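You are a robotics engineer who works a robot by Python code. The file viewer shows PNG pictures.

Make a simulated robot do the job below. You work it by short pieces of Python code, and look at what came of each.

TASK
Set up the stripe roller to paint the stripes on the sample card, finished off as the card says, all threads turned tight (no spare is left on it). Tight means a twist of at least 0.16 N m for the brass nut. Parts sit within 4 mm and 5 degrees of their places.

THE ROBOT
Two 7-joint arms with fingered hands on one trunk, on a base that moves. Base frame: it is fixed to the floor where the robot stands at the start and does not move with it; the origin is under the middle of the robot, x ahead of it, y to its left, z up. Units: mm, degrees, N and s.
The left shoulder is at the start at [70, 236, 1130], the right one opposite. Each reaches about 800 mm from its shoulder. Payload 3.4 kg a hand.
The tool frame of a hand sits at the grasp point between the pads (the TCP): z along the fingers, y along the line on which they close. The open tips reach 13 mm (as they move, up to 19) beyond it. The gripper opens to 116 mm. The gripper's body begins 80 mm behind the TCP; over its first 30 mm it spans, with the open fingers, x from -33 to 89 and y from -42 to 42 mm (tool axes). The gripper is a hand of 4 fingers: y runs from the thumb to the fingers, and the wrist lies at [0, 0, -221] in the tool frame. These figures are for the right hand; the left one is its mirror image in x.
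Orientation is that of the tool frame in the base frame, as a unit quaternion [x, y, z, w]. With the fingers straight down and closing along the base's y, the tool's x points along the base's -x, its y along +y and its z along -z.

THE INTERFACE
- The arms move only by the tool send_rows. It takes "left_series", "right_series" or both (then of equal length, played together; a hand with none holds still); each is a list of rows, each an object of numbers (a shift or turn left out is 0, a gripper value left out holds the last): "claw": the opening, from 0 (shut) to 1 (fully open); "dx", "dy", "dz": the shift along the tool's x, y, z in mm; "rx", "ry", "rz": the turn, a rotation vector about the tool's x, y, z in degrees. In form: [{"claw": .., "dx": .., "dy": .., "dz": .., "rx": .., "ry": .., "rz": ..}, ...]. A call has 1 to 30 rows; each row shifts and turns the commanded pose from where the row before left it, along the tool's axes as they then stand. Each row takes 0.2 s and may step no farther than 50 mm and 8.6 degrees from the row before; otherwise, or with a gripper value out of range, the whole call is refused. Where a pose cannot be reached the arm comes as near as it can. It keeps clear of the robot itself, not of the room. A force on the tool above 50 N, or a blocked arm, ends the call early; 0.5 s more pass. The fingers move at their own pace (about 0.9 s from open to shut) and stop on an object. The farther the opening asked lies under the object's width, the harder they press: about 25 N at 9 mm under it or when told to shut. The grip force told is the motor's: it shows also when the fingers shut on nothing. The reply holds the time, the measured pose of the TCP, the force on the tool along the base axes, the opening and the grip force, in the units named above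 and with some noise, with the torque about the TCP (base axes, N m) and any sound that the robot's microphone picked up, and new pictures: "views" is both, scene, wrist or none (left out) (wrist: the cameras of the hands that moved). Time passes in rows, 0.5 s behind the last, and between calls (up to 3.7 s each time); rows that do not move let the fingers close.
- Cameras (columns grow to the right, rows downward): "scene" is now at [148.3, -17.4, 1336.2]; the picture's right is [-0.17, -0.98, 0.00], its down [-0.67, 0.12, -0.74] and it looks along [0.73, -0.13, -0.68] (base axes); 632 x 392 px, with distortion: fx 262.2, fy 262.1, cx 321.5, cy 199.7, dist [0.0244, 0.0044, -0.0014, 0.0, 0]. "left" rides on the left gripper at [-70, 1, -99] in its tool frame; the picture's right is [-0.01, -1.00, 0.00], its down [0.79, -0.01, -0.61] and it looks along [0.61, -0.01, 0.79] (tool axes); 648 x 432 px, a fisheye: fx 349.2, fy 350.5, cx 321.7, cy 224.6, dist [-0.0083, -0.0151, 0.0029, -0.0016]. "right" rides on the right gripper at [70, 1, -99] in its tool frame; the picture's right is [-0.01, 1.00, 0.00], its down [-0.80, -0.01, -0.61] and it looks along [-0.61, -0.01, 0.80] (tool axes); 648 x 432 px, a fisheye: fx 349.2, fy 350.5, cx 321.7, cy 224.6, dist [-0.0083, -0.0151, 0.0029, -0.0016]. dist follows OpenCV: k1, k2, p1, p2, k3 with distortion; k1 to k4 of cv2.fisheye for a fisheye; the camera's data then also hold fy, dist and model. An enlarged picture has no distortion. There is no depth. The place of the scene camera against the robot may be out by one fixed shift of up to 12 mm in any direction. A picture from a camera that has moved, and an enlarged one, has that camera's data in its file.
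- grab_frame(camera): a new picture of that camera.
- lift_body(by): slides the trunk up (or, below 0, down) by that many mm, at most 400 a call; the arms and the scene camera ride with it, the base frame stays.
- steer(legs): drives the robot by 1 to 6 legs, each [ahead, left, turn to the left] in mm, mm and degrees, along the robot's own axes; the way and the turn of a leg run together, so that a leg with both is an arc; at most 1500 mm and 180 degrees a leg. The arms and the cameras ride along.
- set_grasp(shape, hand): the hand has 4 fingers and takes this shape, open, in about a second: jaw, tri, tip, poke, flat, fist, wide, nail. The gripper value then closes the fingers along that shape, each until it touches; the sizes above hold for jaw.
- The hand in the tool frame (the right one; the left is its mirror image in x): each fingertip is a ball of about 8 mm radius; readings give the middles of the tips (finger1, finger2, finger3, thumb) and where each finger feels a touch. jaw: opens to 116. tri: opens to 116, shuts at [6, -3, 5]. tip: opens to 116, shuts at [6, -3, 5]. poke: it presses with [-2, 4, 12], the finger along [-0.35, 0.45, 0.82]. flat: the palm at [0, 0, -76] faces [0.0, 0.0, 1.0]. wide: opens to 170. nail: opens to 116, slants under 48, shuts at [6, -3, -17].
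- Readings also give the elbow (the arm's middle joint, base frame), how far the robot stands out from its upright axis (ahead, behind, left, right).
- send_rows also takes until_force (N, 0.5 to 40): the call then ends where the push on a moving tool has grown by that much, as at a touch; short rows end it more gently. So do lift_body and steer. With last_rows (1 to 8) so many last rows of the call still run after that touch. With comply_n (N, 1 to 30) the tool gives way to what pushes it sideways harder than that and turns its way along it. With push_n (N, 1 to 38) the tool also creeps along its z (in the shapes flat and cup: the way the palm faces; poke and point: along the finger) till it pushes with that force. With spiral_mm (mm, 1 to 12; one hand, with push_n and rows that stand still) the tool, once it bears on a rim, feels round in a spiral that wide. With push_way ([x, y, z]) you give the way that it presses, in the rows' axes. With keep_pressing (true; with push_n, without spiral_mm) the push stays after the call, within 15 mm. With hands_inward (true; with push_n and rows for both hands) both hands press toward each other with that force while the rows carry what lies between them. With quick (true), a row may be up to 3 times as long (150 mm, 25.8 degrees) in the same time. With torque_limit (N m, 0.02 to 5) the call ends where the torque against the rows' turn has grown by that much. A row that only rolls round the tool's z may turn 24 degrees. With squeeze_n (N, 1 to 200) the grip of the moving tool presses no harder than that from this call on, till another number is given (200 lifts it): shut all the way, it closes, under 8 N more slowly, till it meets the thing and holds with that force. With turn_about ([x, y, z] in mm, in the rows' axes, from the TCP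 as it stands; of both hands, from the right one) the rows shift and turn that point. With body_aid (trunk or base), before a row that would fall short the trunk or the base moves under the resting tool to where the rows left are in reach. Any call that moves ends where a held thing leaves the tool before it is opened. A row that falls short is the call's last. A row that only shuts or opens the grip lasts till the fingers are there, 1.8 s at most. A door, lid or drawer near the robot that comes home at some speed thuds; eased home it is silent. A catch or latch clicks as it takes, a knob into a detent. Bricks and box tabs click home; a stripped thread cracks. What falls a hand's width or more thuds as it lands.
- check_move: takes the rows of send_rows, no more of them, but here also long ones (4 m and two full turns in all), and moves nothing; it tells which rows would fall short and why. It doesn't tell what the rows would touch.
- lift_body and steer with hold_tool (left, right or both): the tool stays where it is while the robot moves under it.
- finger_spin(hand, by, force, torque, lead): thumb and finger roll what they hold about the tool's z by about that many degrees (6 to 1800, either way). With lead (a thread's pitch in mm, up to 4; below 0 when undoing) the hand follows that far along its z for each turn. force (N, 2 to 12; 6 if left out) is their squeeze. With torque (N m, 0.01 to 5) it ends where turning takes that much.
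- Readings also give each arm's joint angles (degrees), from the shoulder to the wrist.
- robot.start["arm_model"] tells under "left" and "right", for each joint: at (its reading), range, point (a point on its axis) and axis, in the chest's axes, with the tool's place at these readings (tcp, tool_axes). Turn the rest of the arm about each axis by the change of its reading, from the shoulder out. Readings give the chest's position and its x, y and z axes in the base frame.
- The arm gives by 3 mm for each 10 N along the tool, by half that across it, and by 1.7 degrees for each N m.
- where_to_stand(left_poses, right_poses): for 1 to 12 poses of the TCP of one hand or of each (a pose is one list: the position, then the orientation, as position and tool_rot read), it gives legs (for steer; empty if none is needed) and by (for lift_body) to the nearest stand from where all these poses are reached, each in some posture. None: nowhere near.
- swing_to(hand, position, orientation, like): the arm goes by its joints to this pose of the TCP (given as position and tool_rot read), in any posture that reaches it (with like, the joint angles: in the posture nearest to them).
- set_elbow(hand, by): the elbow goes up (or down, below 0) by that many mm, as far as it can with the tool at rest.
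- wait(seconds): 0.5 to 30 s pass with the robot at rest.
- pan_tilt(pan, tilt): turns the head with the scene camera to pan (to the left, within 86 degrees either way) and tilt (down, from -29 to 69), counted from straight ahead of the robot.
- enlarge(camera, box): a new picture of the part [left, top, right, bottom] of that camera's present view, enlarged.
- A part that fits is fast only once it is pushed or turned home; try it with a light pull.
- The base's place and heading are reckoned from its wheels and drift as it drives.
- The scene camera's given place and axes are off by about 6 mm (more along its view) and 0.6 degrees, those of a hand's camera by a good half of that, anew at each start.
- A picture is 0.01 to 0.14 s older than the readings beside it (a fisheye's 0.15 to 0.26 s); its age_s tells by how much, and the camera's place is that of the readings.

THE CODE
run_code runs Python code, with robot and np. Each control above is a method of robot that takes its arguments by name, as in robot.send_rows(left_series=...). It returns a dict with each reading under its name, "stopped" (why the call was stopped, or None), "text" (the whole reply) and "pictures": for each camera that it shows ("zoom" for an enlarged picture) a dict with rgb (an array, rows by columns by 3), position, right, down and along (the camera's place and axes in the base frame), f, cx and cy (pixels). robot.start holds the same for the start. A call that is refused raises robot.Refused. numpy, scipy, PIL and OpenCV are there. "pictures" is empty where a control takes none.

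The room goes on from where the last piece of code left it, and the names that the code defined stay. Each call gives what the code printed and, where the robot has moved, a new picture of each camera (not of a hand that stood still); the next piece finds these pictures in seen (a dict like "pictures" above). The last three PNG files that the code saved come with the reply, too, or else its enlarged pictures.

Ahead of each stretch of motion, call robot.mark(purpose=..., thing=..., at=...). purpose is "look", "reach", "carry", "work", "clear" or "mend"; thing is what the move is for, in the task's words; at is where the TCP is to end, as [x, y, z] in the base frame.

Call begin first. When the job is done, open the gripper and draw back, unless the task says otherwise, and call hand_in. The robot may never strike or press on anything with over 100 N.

Request:
begin()

```text
The code runs in /workdir/runs/start0.
clock: 0.0
left_position: [541.3, 158.9, 1219.5]
left_tool_rot: [-0.001, 1.0, 0.0, 0.0]
left_wrist_force: [0.7, -0.5, 0.4]
left_ft_torque: [-0.03, 0.01, 0.01]
left_opening: 116.1
left_grasp_force: 0.0
left_shape: jaw
left_fingertips: [[-19.3, 65.9, 6.0], [19.0, 65.7, 5.3], [18.8, -65.4, 5.0], [-18.1, -66.1, 5.4]]
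left_joint angles: [129.9, 10.2, -109.1, 36.0, -57.4, 115.1, -63.5]
left_elbow: [286.0, 258.6, 1296.5]
right_position: [355.3, -206.8, 1148.4]
right_tool_rot: [0.0, 1.0, 0.0, 0.0]
right_wrist_force: [0.0, -0.6, -0.5]
right_ft_torque: [0.01, -0.02, 0.02]
right_opening: 116.1
right_grasp_force: 0.0
right_shape: jaw
right_fingertips: [[19.5, 65.9, 5.5], [-18.9, 65.9, 4.5], [-18.9, -66.4, 4.6], [18.4, -65.6, 4.9]]
right_joint angles: [-1.1, 146.5, 30.0, 111.7, -29.2, 86.0, 126.4]
right_elbow: [97.6, -377.6, 1364.3]
trunk travel left (down, up): [-637.0, 303.0]
robot x, y, heading: [-2.6, -0.5, 0.1]
stands out: [636.0, 263.0, 329.0, 450.0]
chest position: [2.6, 0.3, 1129.1]
chest axes: [[1.0, 0.0, -0.0024], [0.0, 1.0, 0.0004], [0.0024, -0.0004, 1.0]]
head pan, tilt: [-10.1, 42.4]
at 0 s; pictures: scene, right, left
```

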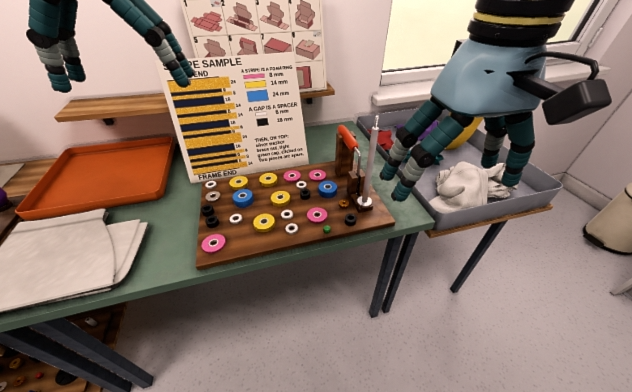

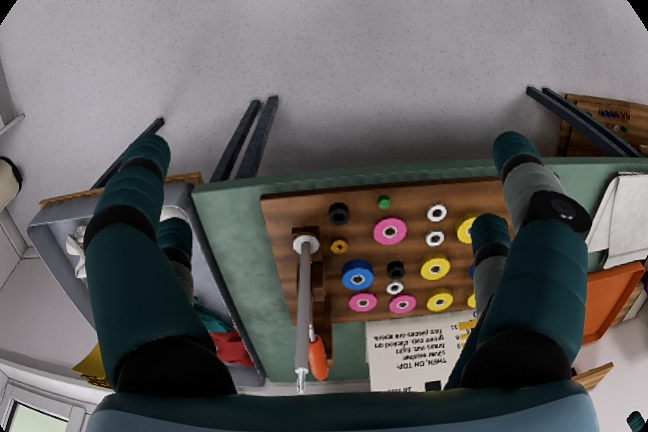

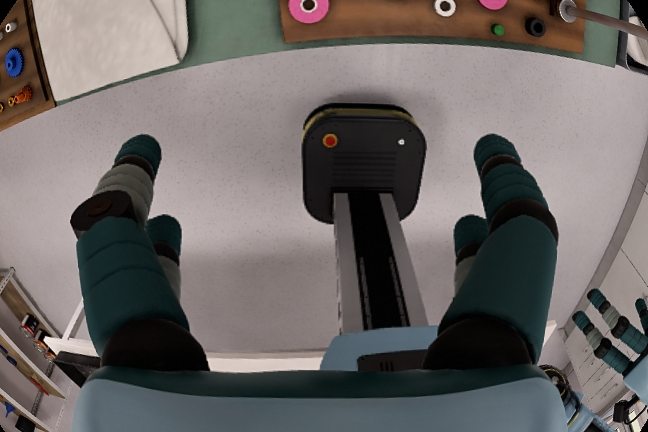

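```python
import numpy as np, cv2, json
from PIL import Image
print({k:v for k,v in robot.start.items() if k not in ('pictures','text')})
for k,p in robot.start['pictures'].items():
    print(k,{a:b for a,b in p.items() if a!='rgb'})
z1=robot.enlarge(camera='scene',box=[155,45,325,190])
z2=robot.enlarge(camera='scene',box=[190,150,310,275])
z3=robot.enlarge(camera='scene',box=[280,105,410,245])
for z in (z1,z2,z3):
    print(z['text']); print({a:(b if a!='rgb' else b.shape) for a,b in z['pictures']['zoom'].items()})
```

```text
{'stopped': None, 'clock': 0.0, 'left_position': [541.3, 158.9, 1219.5], 'left_tool_rot': [-0.001, 1.0, 0.0, 0.0], 'left_wrist_force': [0.7, -0.5, 0.4], 'left_ft_torque': [-0.03, 0.01, 0.01], 'left_opening': 116.1, 'left_grasp_force': 0.0, 'left_shape': 'jaw', 'left_fingertips': [[-19.3, 65.9, 6.0], [19.0, 65.7, 5.3], [18.8, -65.4, 5.0], [-18.1, -66.1, 5.4]], 'left_joint angles': [129.9, 10.2, -109.1, 36.0, -57.4, 115.1, -63.5], 'left_elbow': [286.0, 258.6, 1296.5], 'right_position': [355.3, -206.8, 1148.4], 'right_tool_rot': [0.0, 1.0, 0.0, 0.0], 'right_wrist_force': [0.0, -0.6, -0.5], 'right_ft_torque': [0.01, -0.02, 0.02], 'right_opening': 116.1, 'right_grasp_force': 0.0, 'right_shape': 'jaw', 'right_fingertips': [[19.5, 65.9, 5.5], [-18.9, 65.9, 4.5], [-18.9, -66.4, 4.6], [18.4, -65.6, 4.9]], 'right_joint angles': [-1.1, 146.5, 30.0, 111.7, -29.2, 86.0, 126.4], 'right_elbow': [97.6, -377.6, 1364.3], 'trunk travel left (down, up)': [-637.0, 303.0], 'robot x, y, heading': [-2.6, -0.5, 0.1], 'stands out': [636.0, 263.0, 329.0, 450.0], 'chest position': [2.6, 0.3, 1129.1], 'chest axes': [[1.0, 0.0, -0.0024], [0.0, 1.0, 0.0004], [0.0024, -0.0004, 1.0]], 'head pan, tilt': [-10.1, 42.4], 'arm_model': {'left': {'at': [129.9, 10.19, -109.1, 36.01, -57.4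, 115.11, -63.53], 'range': [[-66.0, 170.0], [-23.0, 147.0], [-147.0, 147.0], [2.0, 144.0], [-164.0, 164.0], [-115.0, 115.0], [-172.0, 172.0]], 'point': [[67.2, 169.7, 0.2], [67.2, 236.6, 0.2], [129.1, 251.1, 52.1], [283.0, 258.3, 169.2], [366.4, 243.7, 224.8], [533.3, 160.4, 313.2], [533.5, 160.4, 258.2]], 'axis': [[0.0, -1.0, 0.0004], [-0.6434, 0.0003, 0.7656], [-0.7535, -0.1772, -0.6331], [0.5636, 0.3218, -0.7608], [-0.8085, 0.4035, -0.4283], [0.4461, 0.895, 0.001], [-0.0043, 0.0011, 1.0]], 'slides': [False, False, False, False, False, False, False], 'tcp': [534.2, 160.2, 91.8], 'tool_axes': [[-1.0, 0.0004, -0.0043], [0.0004, 1.0, -0.0011], [0.0043, -0.0011, -1.0]]}, 'right': {'at': [-1.08, 146.54, 30.03, 111.68, -29.2, 86.04, 126.36], 'range': [[-66.0, 170.0], [-23.0, 147.0], [-147.0, 147.0], [2.0, 144.0], [-164.0, 164.0], [-115.0, 115.0], [-172.0, 172.0]], 'point': [[67.2, -168.7, 0.3], [67.2, -235.6, 0.4], [68.4, -280.8, 68.8], [95.9, -374.4, 236.1], [183.6, -327.2, 254.7], [349.4, -205.1, 241.3], [349.6, -205.0, 186.3]], 'axis': [[0.0, -1.0, 0.0004], [-0.9999, 0.0, 0.0164], [0.0137, -0.551, 0.8344], [-0.4925, 0.7225, 0.4852], [0.8036, 0.5916, -0.0652], [-0.5929, 0.8053, -0.0018], [0.0042, 0.0009, -1.0]], 'slides': [False, False, False, False, False, False, False], 'tcp': [350.3, -204.9, 19.9], 'tool_axes': [[-1.0, -0.0001, -0.0042], [-0.0001, 1.0, 0.0009], [0.0042, 0.0009, -1.0]]}}}
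scene {'position': array([ 148.3,  -17.4, 1336.2]), 'right': array([-0.1746, -0.9846,  0.    ]), 'down': array([-0.6659,  0.1181, -0.7366]), 'along': array([ 0.7253, -0.1286, -0.6763]), 'f': 262.2, 'cx': 321.5, 'cy': 199.7, 'fy': 262.1, 'dist': array([ 0.0244,  0.0044, -0.0014,  0.    ,  0.    ]), 'model': 'radial', 'age_s': 0.047}
right {'position': array([ 286. , -204.5, 1247. ]), 'right': array([0.0094, 1.    , 0.002 ]), 'down': array([ 0.7957, -0.0086,  0.6055]), 'along': array([ 0.6055, -0.0041, -0.7958]), 'f': 349.2, 'cx': 321.7, 'cy': 224.6, 'fy': 350.5, 'dist': array([-0.0083, -0.0151,  0.0029, -0.0016]), 'model': 'fisheye', 'age_s': 0.229}
left {'position': array([ 610.7,  159.6, 1319.7]), 'right': array([ 0.0058, -1.    ,  0.0027]), 'down': array([-0.7944, -0.003 ,  0.6074]), 'along': array([-0.6074, -0.0057, -0.7943]), 'f': 349.2, 'cx': 321.7, 'cy': 224.6, 'fy': 350.5, 'dist': array([-0.0083, -0.0151,  0.0029, -0.0016]), 'model': 'fisheye', 'age_s': 0.168}
2.71 times; it has an f, cx and cy of its own
{'position': array([ 148.3,  -17.4, 1336.2]), 'right': array([-0.1746, -0.9846,  0.    ]), 'down': array([-0.6659,  0.1181, -0.7366]), 'along': array([ 0.7253, -0.1286, -0.6763]), 'f': 710.8, 'cx': 534.5, 'cy': 414.9, 'age_s': 0.047, 'rgb': (389, 632, 3)}
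3.12 times; it has an f, cx and cy of its own
{'position': array([ 148.3,  -17.4, 1336.2]), 'right': array([-0.1746, -0.9846,  0.    ]), 'down': array([-0.6659,  0.1181, -0.7366]), 'along': array([ 0.7253, -0.1286, -0.6763]), 'f': 817.5, 'cx': 537.6, 'cy': 154.7, 'age_s': 0.047, 'rgb': (389, 632, 3)}
2.79 times; it has an f, cx and cy of its own
{'position': array([ 148.3,  -17.4, 1336.2]), 'right': array([-0.1746, -0.9846,  0.    ]), 'down': array([-0.6659,  0.1181, -0.7366]), 'along': array([ 0.7253, -0.1286, -0.6763]), 'f': 731.4, 'cx': 250.7, 'cy': 263.0, 'age_s': 0.047, 'rgb': (389, 632, 3)}
at 0 s; pictures: 002_zoom.png, 003_zoom.png, 004_zoom.png
```

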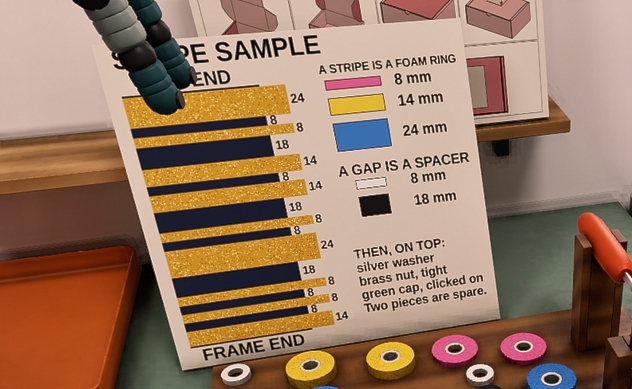

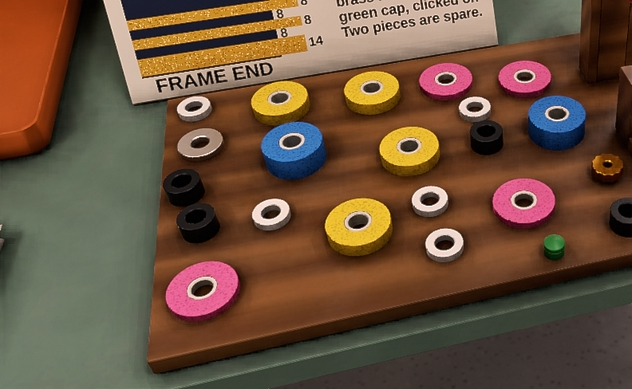

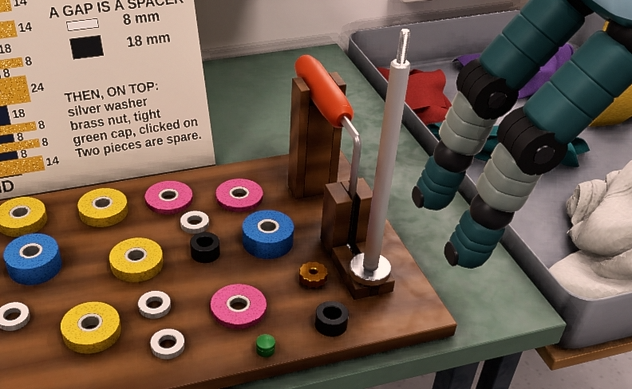

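```python
def zoom(cam,box,name=None,scale=2):
    z=robot.enlarge(camera=cam,box=[int(b) for b in box])
    p=z['pictures']['zoom']
    if name:
        im=Image.fromarray(p['rgb']); im=im.resize((int(im.width*scale),int(im.height*scale)),Image.LANCZOS); im.save(name)
    return p
p=zoom('scene',[160,55,260,125],'c1.png')
p=zoom('scene',[175,115,275,185],'c2.png')
p=zoom('scene',[235,58,315,165],'c3.png')
```

```text
at 0 s; pictures: c1.png, c2.png, c3.png
```

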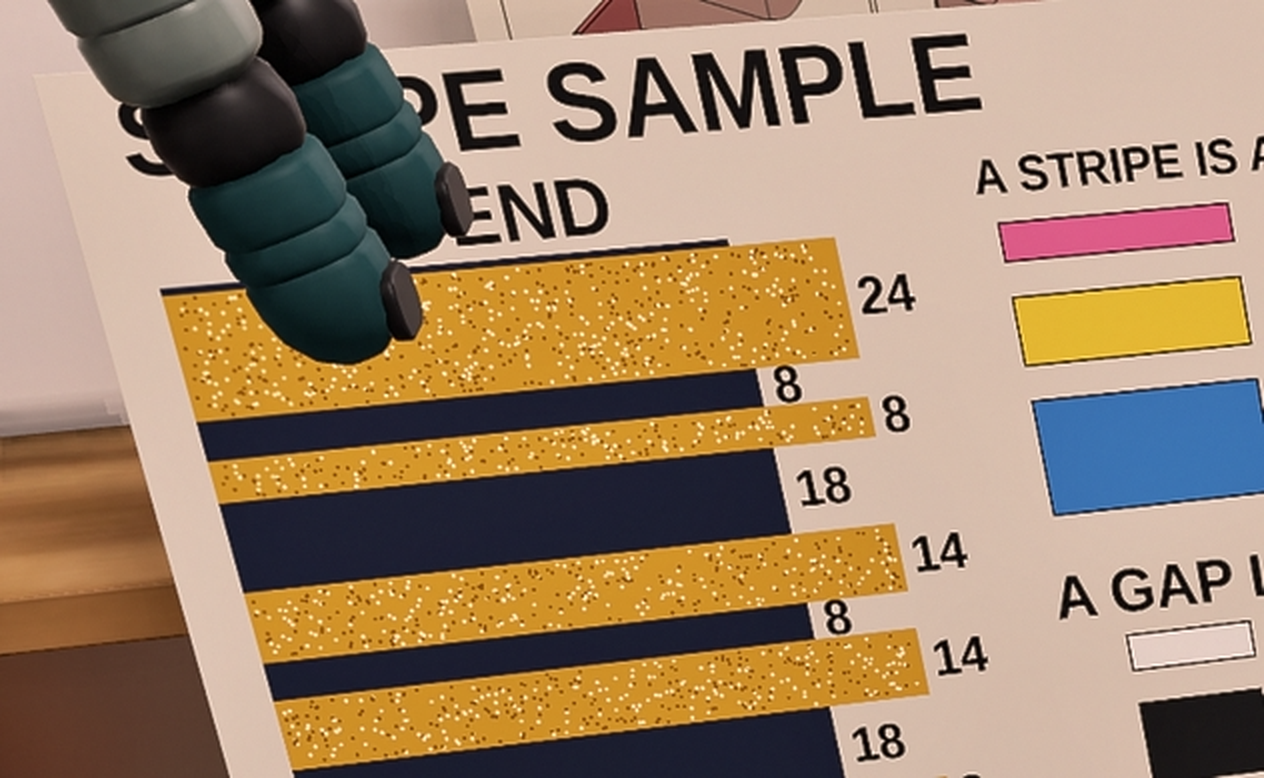

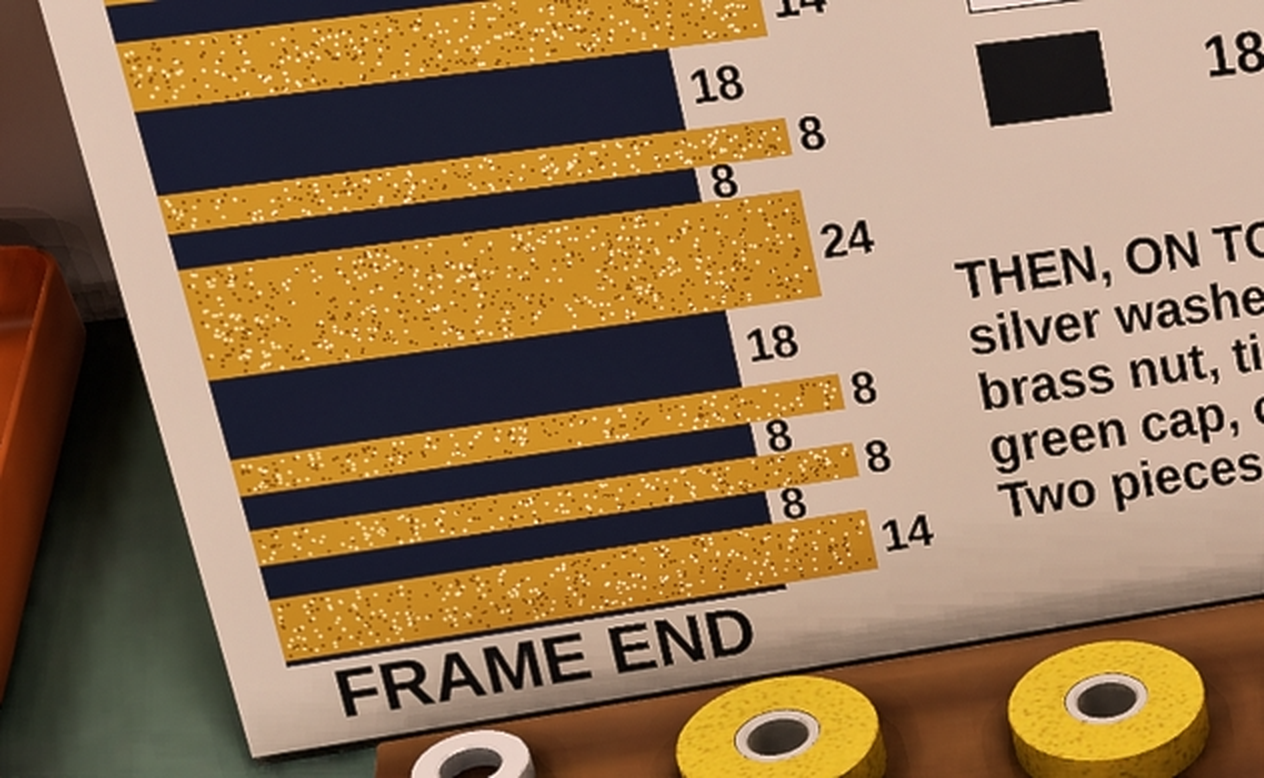

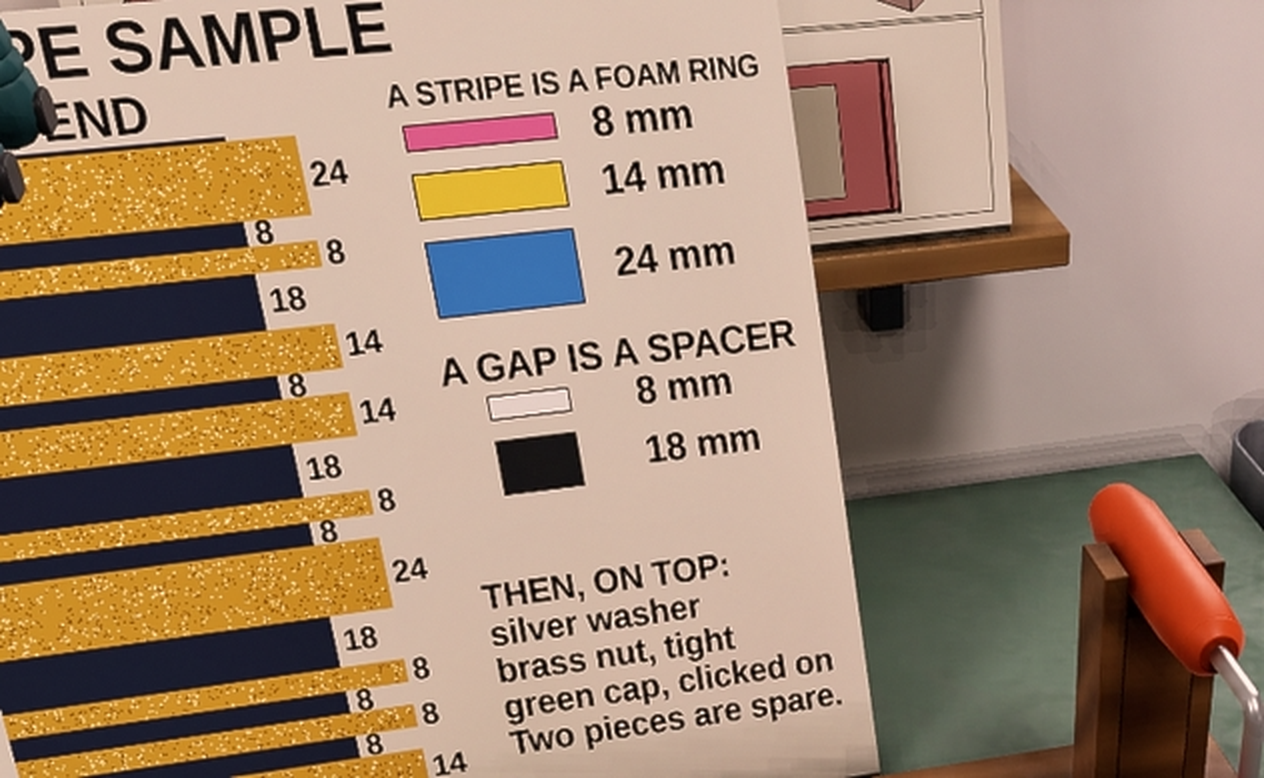

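```python
ps1=zoom('scene',[345,108,410,150],'c1.png')
ps2=zoom('scene',[315,185,400,240],'c2.png')
pr1=zoom('right',[255,185,420,325],'c3.png')
for p in (ps1,ps2,pr1): print({a:(b if a!='rgb' else b.shape) for a,b in p.items()})
```

```text
{'position': array([ 148.3,  -17.4, 1336.2]), 'right': array([-0.1746, -0.9846,  0.    ]), 'down': array([-0.6659,  0.1181, -0.7366]), 'along': array([ 0.7253, -0.1286, -0.6763]), 'f': 2441.3, 'cx': -203.6, 'cy': 850.1, 'age_s': 0.047, 'rgb': (389, 632, 3)}
{'position': array([ 148.3,  -17.4, 1336.2]), 'right': array([-0.1746, -0.9846,  0.    ]), 'down': array([-0.6659,  0.1181, -0.7366]), 'along': array([ 0.7253, -0.1286, -0.6763]), 'f': 1857.0, 'cx': 61.7, 'cy': 104.0, 'age_s': 0.047, 'rgb': (389, 632, 3)}
{'position': array([ 286. , -204.5, 1247. ]), 'right': array([0.0094, 1.    , 0.002 ]), 'down': array([ 0.7957, -0.0086,  0.6055]), 'along': array([ 0.6055, -0.0041, -0.7958]), 'f': 1303.2, 'cx': 259.5, 'cy': 202.1, 'age_s': 0.229, 'rgb': (648, 648, 3)}
at 0 s; pictures: c1.png, c2.png, c3.png
```

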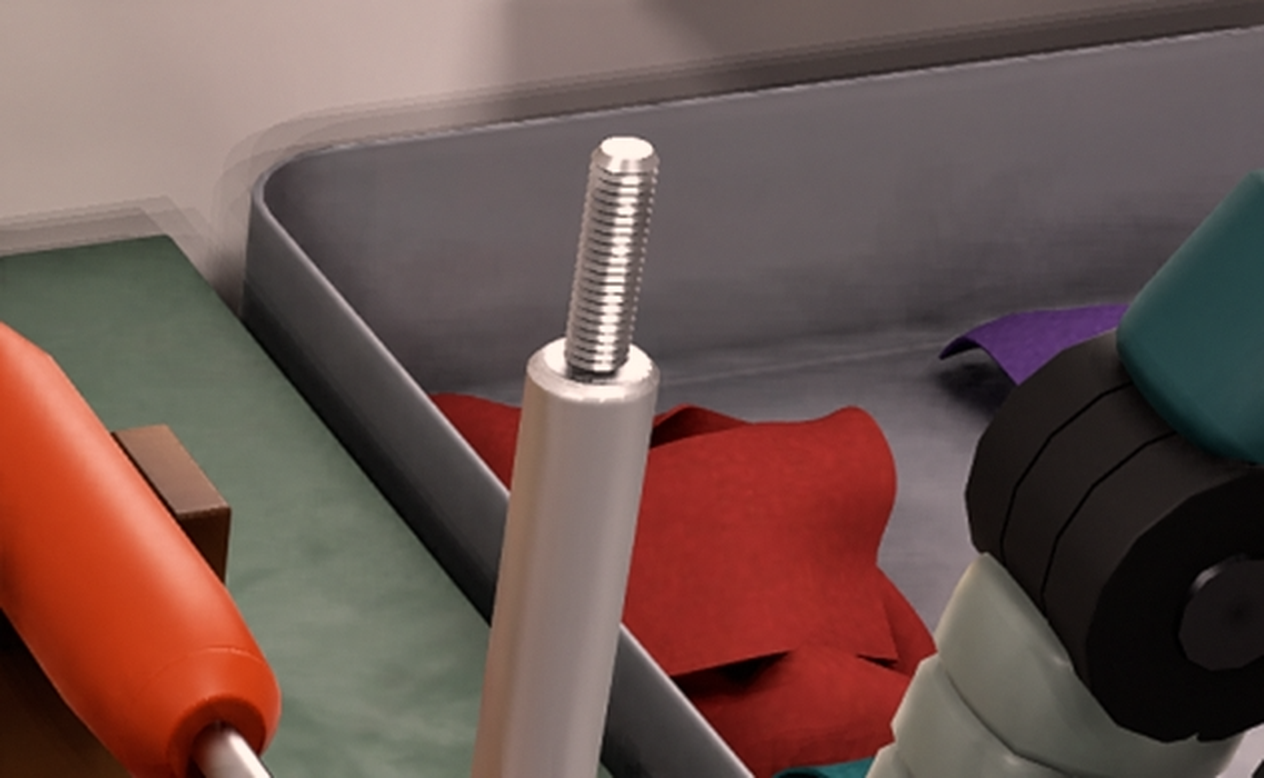

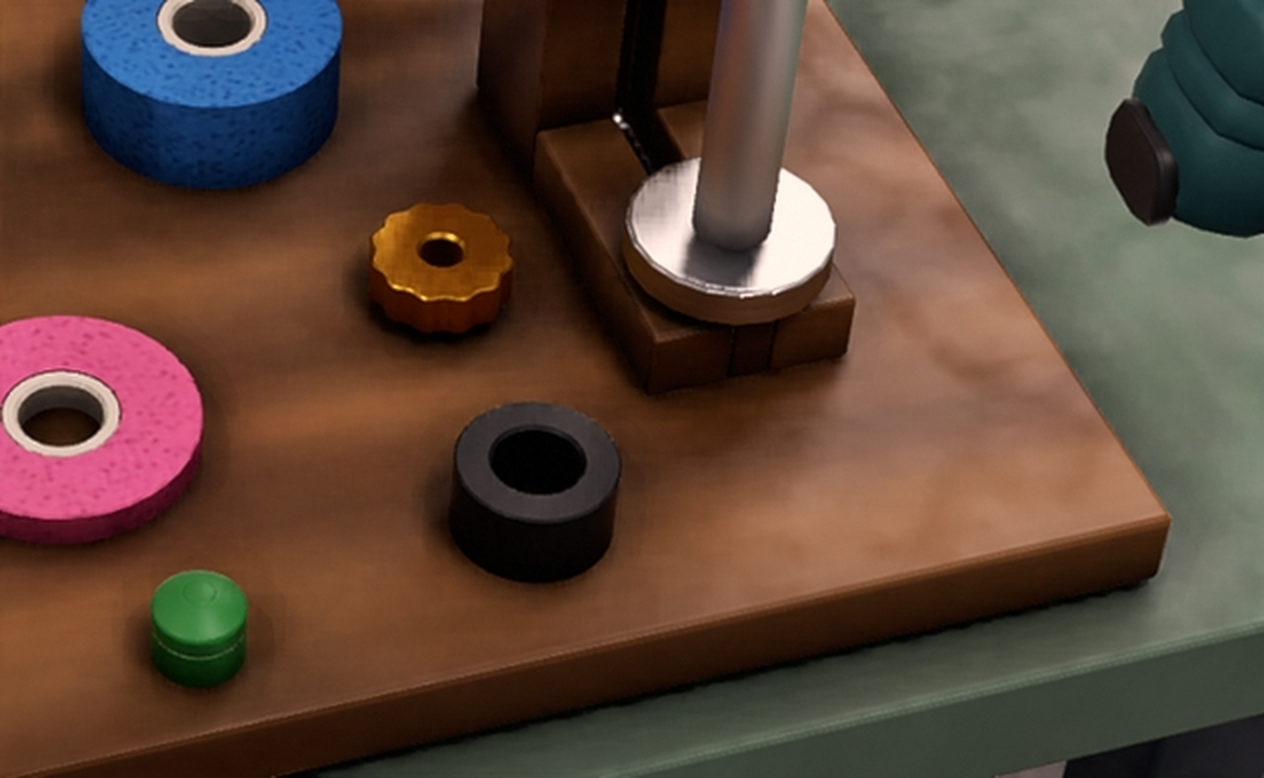

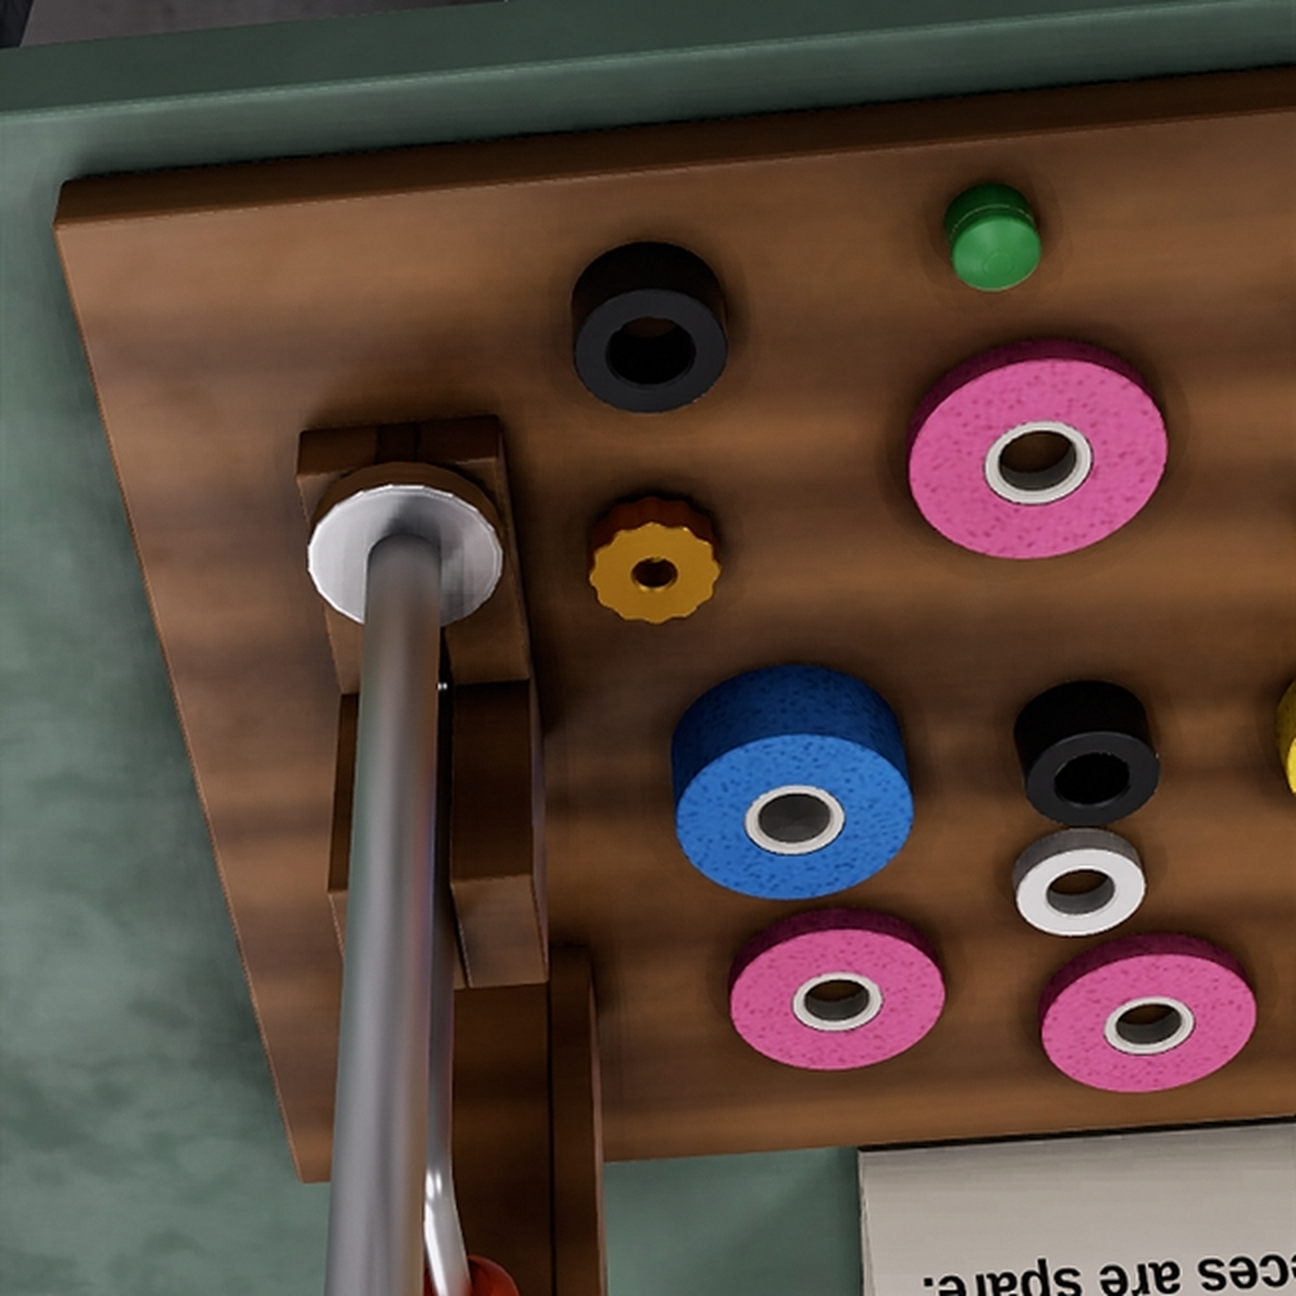

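```python
def ray(p,u,v):
    if 'model' in p and p.get('model') in('fisheye','radial'):
        K=np.array([[p['f'],0,p['cx']],[0,p['fy'],p['cy']],[0,0,1.]])
        pt=np.array([[[u,v]]],float)
        if p['model']=='fisheye': x,y=cv2.fisheye.undistortPoints(pt,K,np.array(p['dist'],float))[0,0]
        else: x,y=cv2.undistortPoints(pt,K,np.array(p['dist'],float))[0,0]
    else:
        x=(u-p['cx'])/p['f']; y=(v-p['cy'])/p['f']
    d=x*np.array(p['right'])+y*np.array(p['down'])+np.array(p['along'])
    return np.array(p['position'],float),d/np.linalg.norm(d)
def proj(p,P):
    q=np.array(P,float)-p['position']; c=np.array([q@p['right'],q@p['down'],q@p['along']])
    if p.get('model') in('fisheye','radial'):
        K=np.array([[p['f'],0,p['cx']],[0,p['fy'],p['cy']],[0,0,1.]])
        if p['model']=='fisheye': return cv2.fisheye.projectPoints(c.reshape(1,1,3),np.zeros(3),np.zeros(3),K,np.array(p['dist'],float))[0][0,0]
        return cv2.projectPoints(c.reshape(1,1,3),np.zeros(3),np.zeros(3),K,np.array(p['dist'],float))[0][0,0]
    return np.array([p['cx']+p['f']*c[0]/c[2],p['cy']+p['f']*c[1]/c[2]])
def tri(rays):
    A=np.zeros((3,3));b=np.zeros(3)
    for o,d in rays:
        M=np.eye(3)-np.outer(d,d);A+=M;b+=M@o
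    P=np.linalg.solve(A,b)
    return P,[float(np.linalg.norm(np.cross(P-o,d))) for o,d in rays]
def onz(r,z):
    o,d=r; return o+d*(z-o[2])/d[2]
def h(u): return (u+0.5)/2-0.5
pairs={'nut':((440,249),(654,572)),'K':((538,459),(651,352)),'pink':((61,413),(1038,462)),'cap':((199,594),(996,262)),'corner':((1168,518),(55,226)),'flange':((731,226),(404,556)),'blue':((212,22),(795,820))}
for k,(a,b) in pairs.items():
    P,e=tri([ray(ps2,h(a[0]),h(a[1])),ray(pr1,h(b[0]),h(b[1]))]); print(k,P.round(1),np.round(e,1))
pr2=zoom('right',[270,340,340,410],'c1.png')
pl1=zoom('left',[480,0,648,70],'c2.png')
pr3=zoom('right',[400,190,520,320],'c3.png')
for p in (pr2,pl1,pr3): print({a:(b if a!='rgb' else b.shape) for a,b in p.items()})
```

```text
nut [ 661.5 -175.6  826.1] [8. 8.]
K [ 595.5 -177.9  834.7] [7.4 7.4]
pink [636.3 -94.8 820.1] [7.5 7.5]
cap [ 578.1 -110.8  830. ] [7.4 7.4]
corner [ 570.8 -293.5  824.4] [7.2 7.2]
flange [ 642.8 -228.3  841.4] [7.7 7.7]
blue [ 732.8 -142.4  831.3] [7.6 7.6]
{'position': array([ 286. , -204.5, 1247. ]), 'right': array([0.0094, 1.    , 0.002 ]), 'down': array([ 0.7957, -0.0086,  0.6055]), 'along': array([ 0.6055, -0.0041, -0.7958]), 'f': 2417.3, 'cx': 454.0, 'cy': -805.8, 'age_s': 0.229, 'rgb': (648, 648, 3)}
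{'position': array([ 610.7,  159.6, 1319.7]), 'right': array([ 0.0058, -1.    ,  0.0027]), 'down': array([-0.7944, -0.003 ,  0.6074]), 'along': array([-0.6074, -0.0057, -0.7943]), 'f': 397.7, 'cx': -205.0, 'cy': 852.7, 'age_s': 0.168, 'rgb': (648, 648, 3)}
{'position': array([ 286. , -204.5, 1247. ]), 'right': array([0.0094, 1.    , 0.002 ]), 'down': array([ 0.7957, -0.0086,  0.6055]), 'along': array([ 0.6055, -0.0041, -0.7958]), 'f': 1495.3, 'cx': -342.2, 'cy': 170.5, 'age_s': 0.229, 'rgb': (648, 648, 3)}
at 0 s; pictures: c1.png, c2.png, c3.png
```

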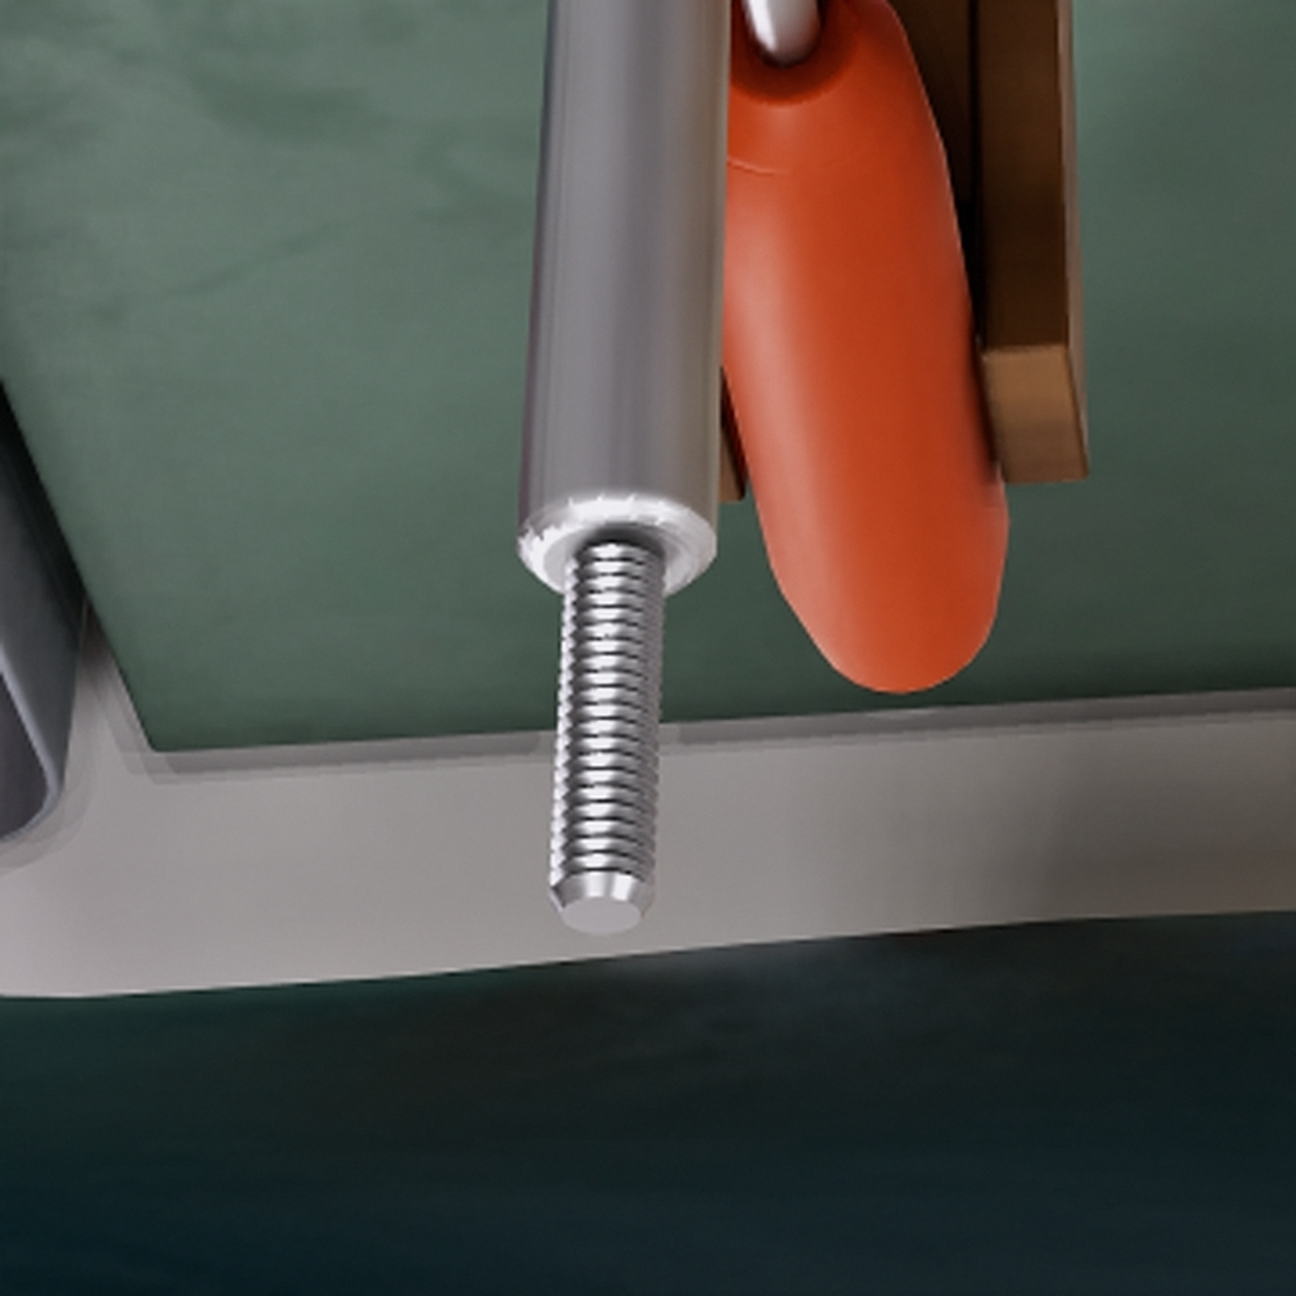

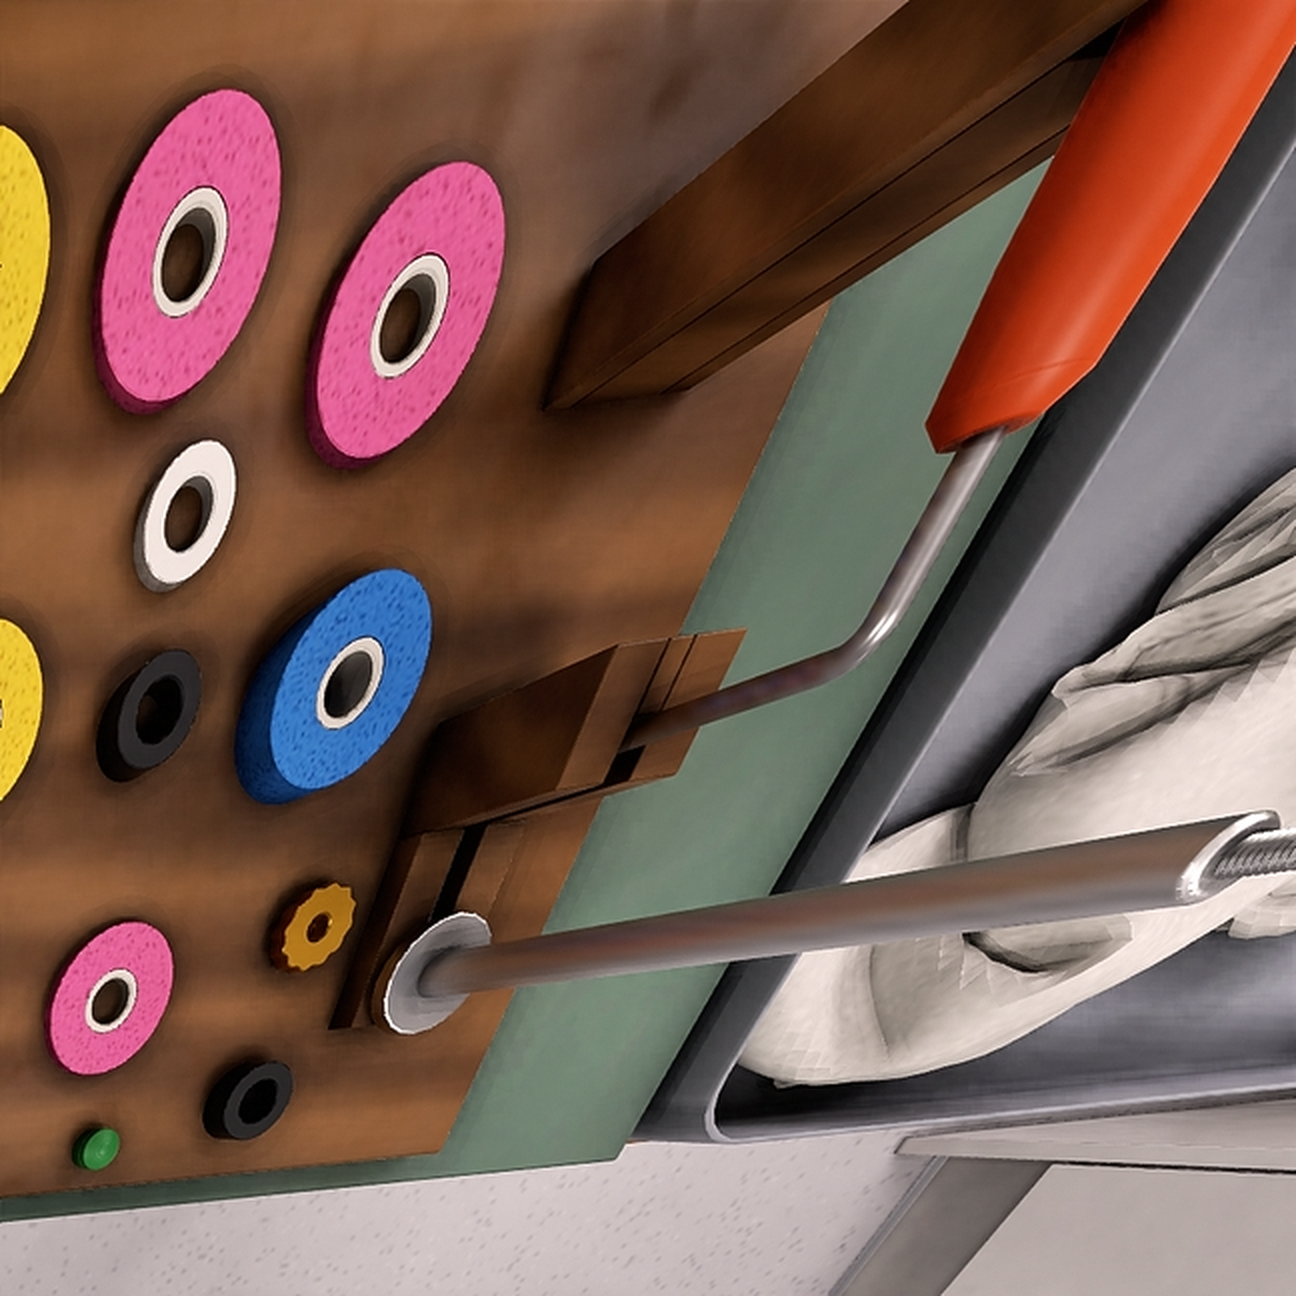

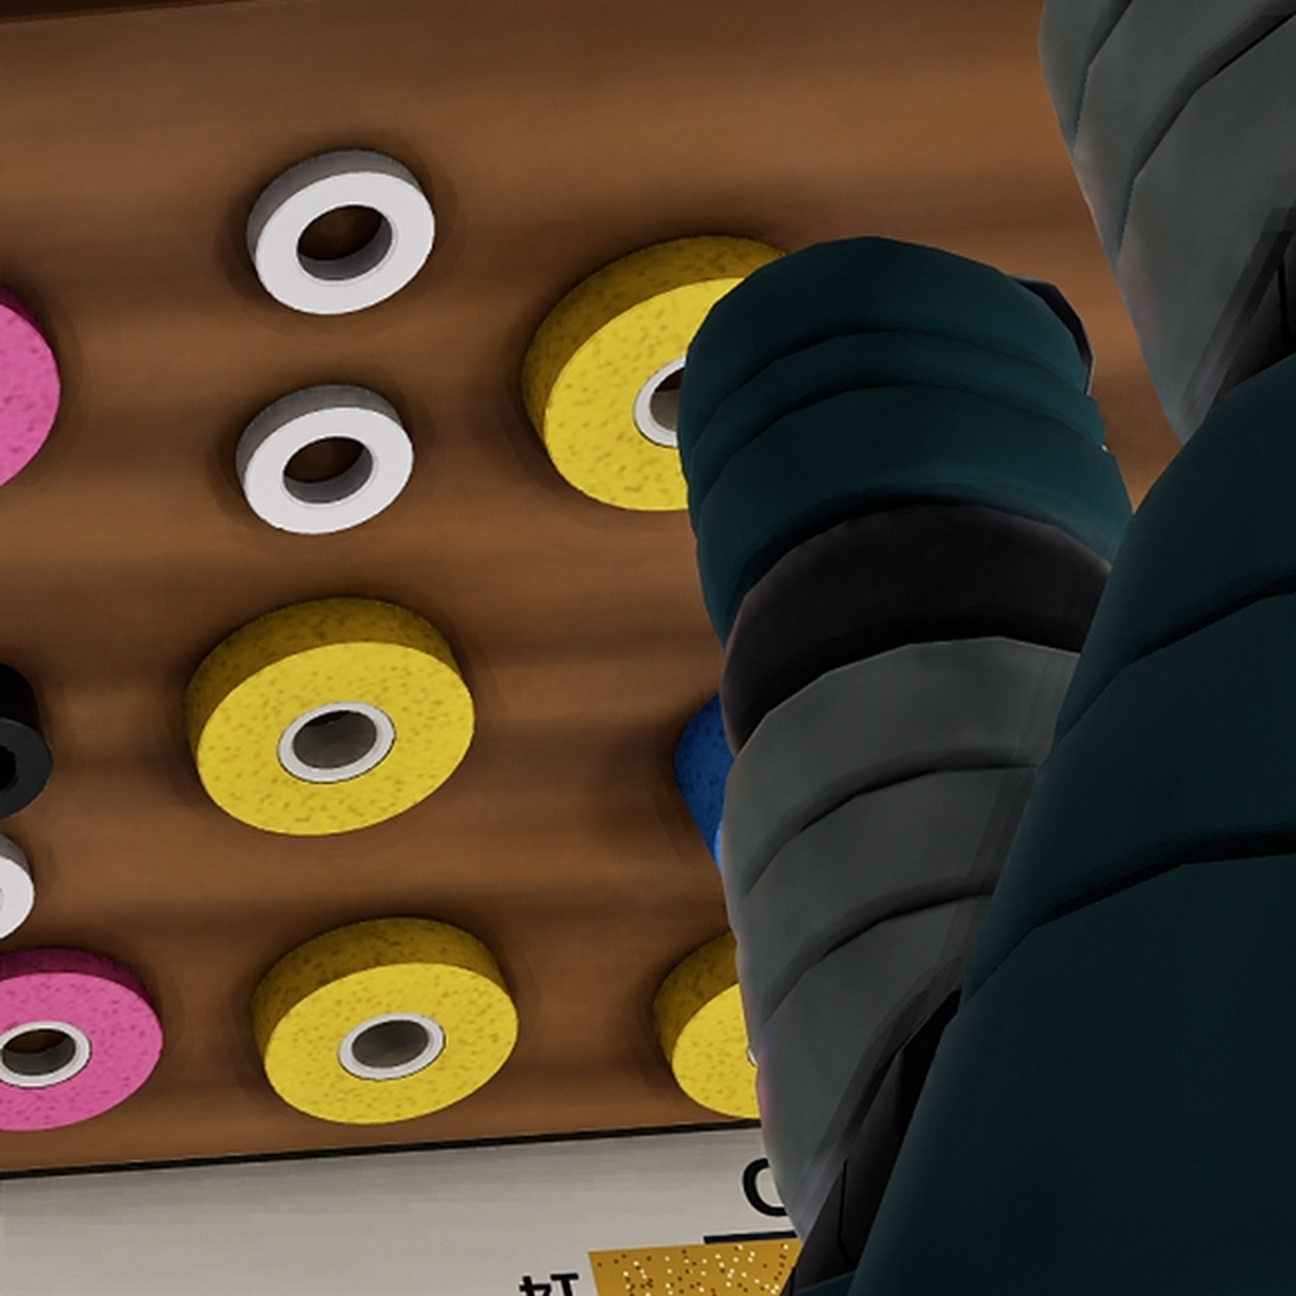

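```python
L={'nut':(320,926),'K':(258,1100),'pink':(112,999),'cap':(100,1146),'corner':(441,1153),'flange':(438,973),'blue':(350,682)}
for k,(a,b) in pairs.items():
    c=L[k]
    rs=[ray(ps2,h(a[0]),h(a[1])),ray(pr1,h(b[0]),h(b[1])),ray(pl1,h(c[0]),h(c[1]))]
    P,e=tri(rs); P2,e2=tri(rs[1:]); P3,e3=tri([rs[0],rs[2]]); print(k,P.round(1),np.round(e,1),'| RL',P2.round(1),np.round(e2,1),'| SL',P3.round(1),np.round(e3,1))
pl2=zoom('left',[270,0,500,50],'c1.png')
ps3=zoom('scene',[192,168,292,258],'c2.png')
ps4=zoom('scene',[255,160,355,245],'c3.png')
for p in (pl2,ps3,ps4): print({a:(b if a!='rgb' else b.shape) for a,b in p.items()})
```

```text
nut [ 674.4 -176.9  812.8] [8.1 8.7 1. ] | RL [ 674.1 -179.1  804. ] [3.4 3.4] | SL [ 675.2 -173.8  821.2] [2.6 2.6]
K [ 610.7 -179.6  816.5] [8.  8.4 1.5] | RL [ 609.7 -181.2  807.8] [3.2 3.2] | SL [ 612.7 -177.2  823.4] [3.1 3.1]
pink [648.7 -94.  806.8] [7.5 8.6 1.4] | RL [648.1 -95.  798.4] [3.8 3.8] | SL [650.3 -92.3 814.3] [2. 2.]
cap [ 591.3 -109.7  813. ] [8.2 8.3 1.8] | RL [ 590.  -110.3  803.9] [2.8 2.8] | SL [ 593.5 -107.8  820. ] [3.3 3.3]
corner [ 588.9 -301.7  800. ] [8.1 8.2 1.6] | RL [ 587.8 -305.5  790.4] [2.6 2.6] | SL [ 590.8 -297.7  807.1] [3.2 3.2]
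flange [ 657.7 -231.7  825.8] [8.  8.4 1. ] | RL [ 657.2 -234.2  817.4] [3.3 3.3] | SL [ 658.7 -228.3  833.4] [2.8 2.8]
blue [ 742.9 -142.7  822.6] [7.5 8.1 0.7] | RL [ 743.3 -144.3  814.7] [3.4 3.4] | SL [ 742.4 -140.1  831. ] [2.3 2.3]
{'position': array([ 610.7,  159.6, 1319.7]), 'right': array([ 0.0058, -1.    ,  0.0027]), 'down': array([-0.7944, -0.003 ,  0.6074]), 'along': array([-0.6074, -0.0057, -0.7943]), 'f': 756.6, 'cx': 132.7, 'cy': 855.2, 'age_s': 0.168, 'rgb': (648, 648, 3)}
{'position': array([ 148.3,  -17.4, 1336.2]), 'right': array([-0.1746, -0.9846,  0.    ]), 'down': array([-0.6659,  0.1181, -0.7366]), 'along': array([ 0.7253, -0.1286, -0.6763]), 'f': 1135.2, 'cx': 658.5, 'cy': 136.9, 'age_s': 0.047, 'rgb': (389, 632, 3)}
{'position': array([ 148.3,  -17.4, 1336.2]), 'right': array([-0.1746, -0.9846,  0.    ]), 'down': array([-0.6659,  0.1181, -0.7366]), 'along': array([ 0.7253, -0.1286, -0.6763]), 'f': 1202.2, 'cx': 391.2, 'cy': 181.7, 'age_s': 0.047, 'rgb': (389, 632, 3)}
at 0 s; pictures: c1.png, c2.png, c3.png
```

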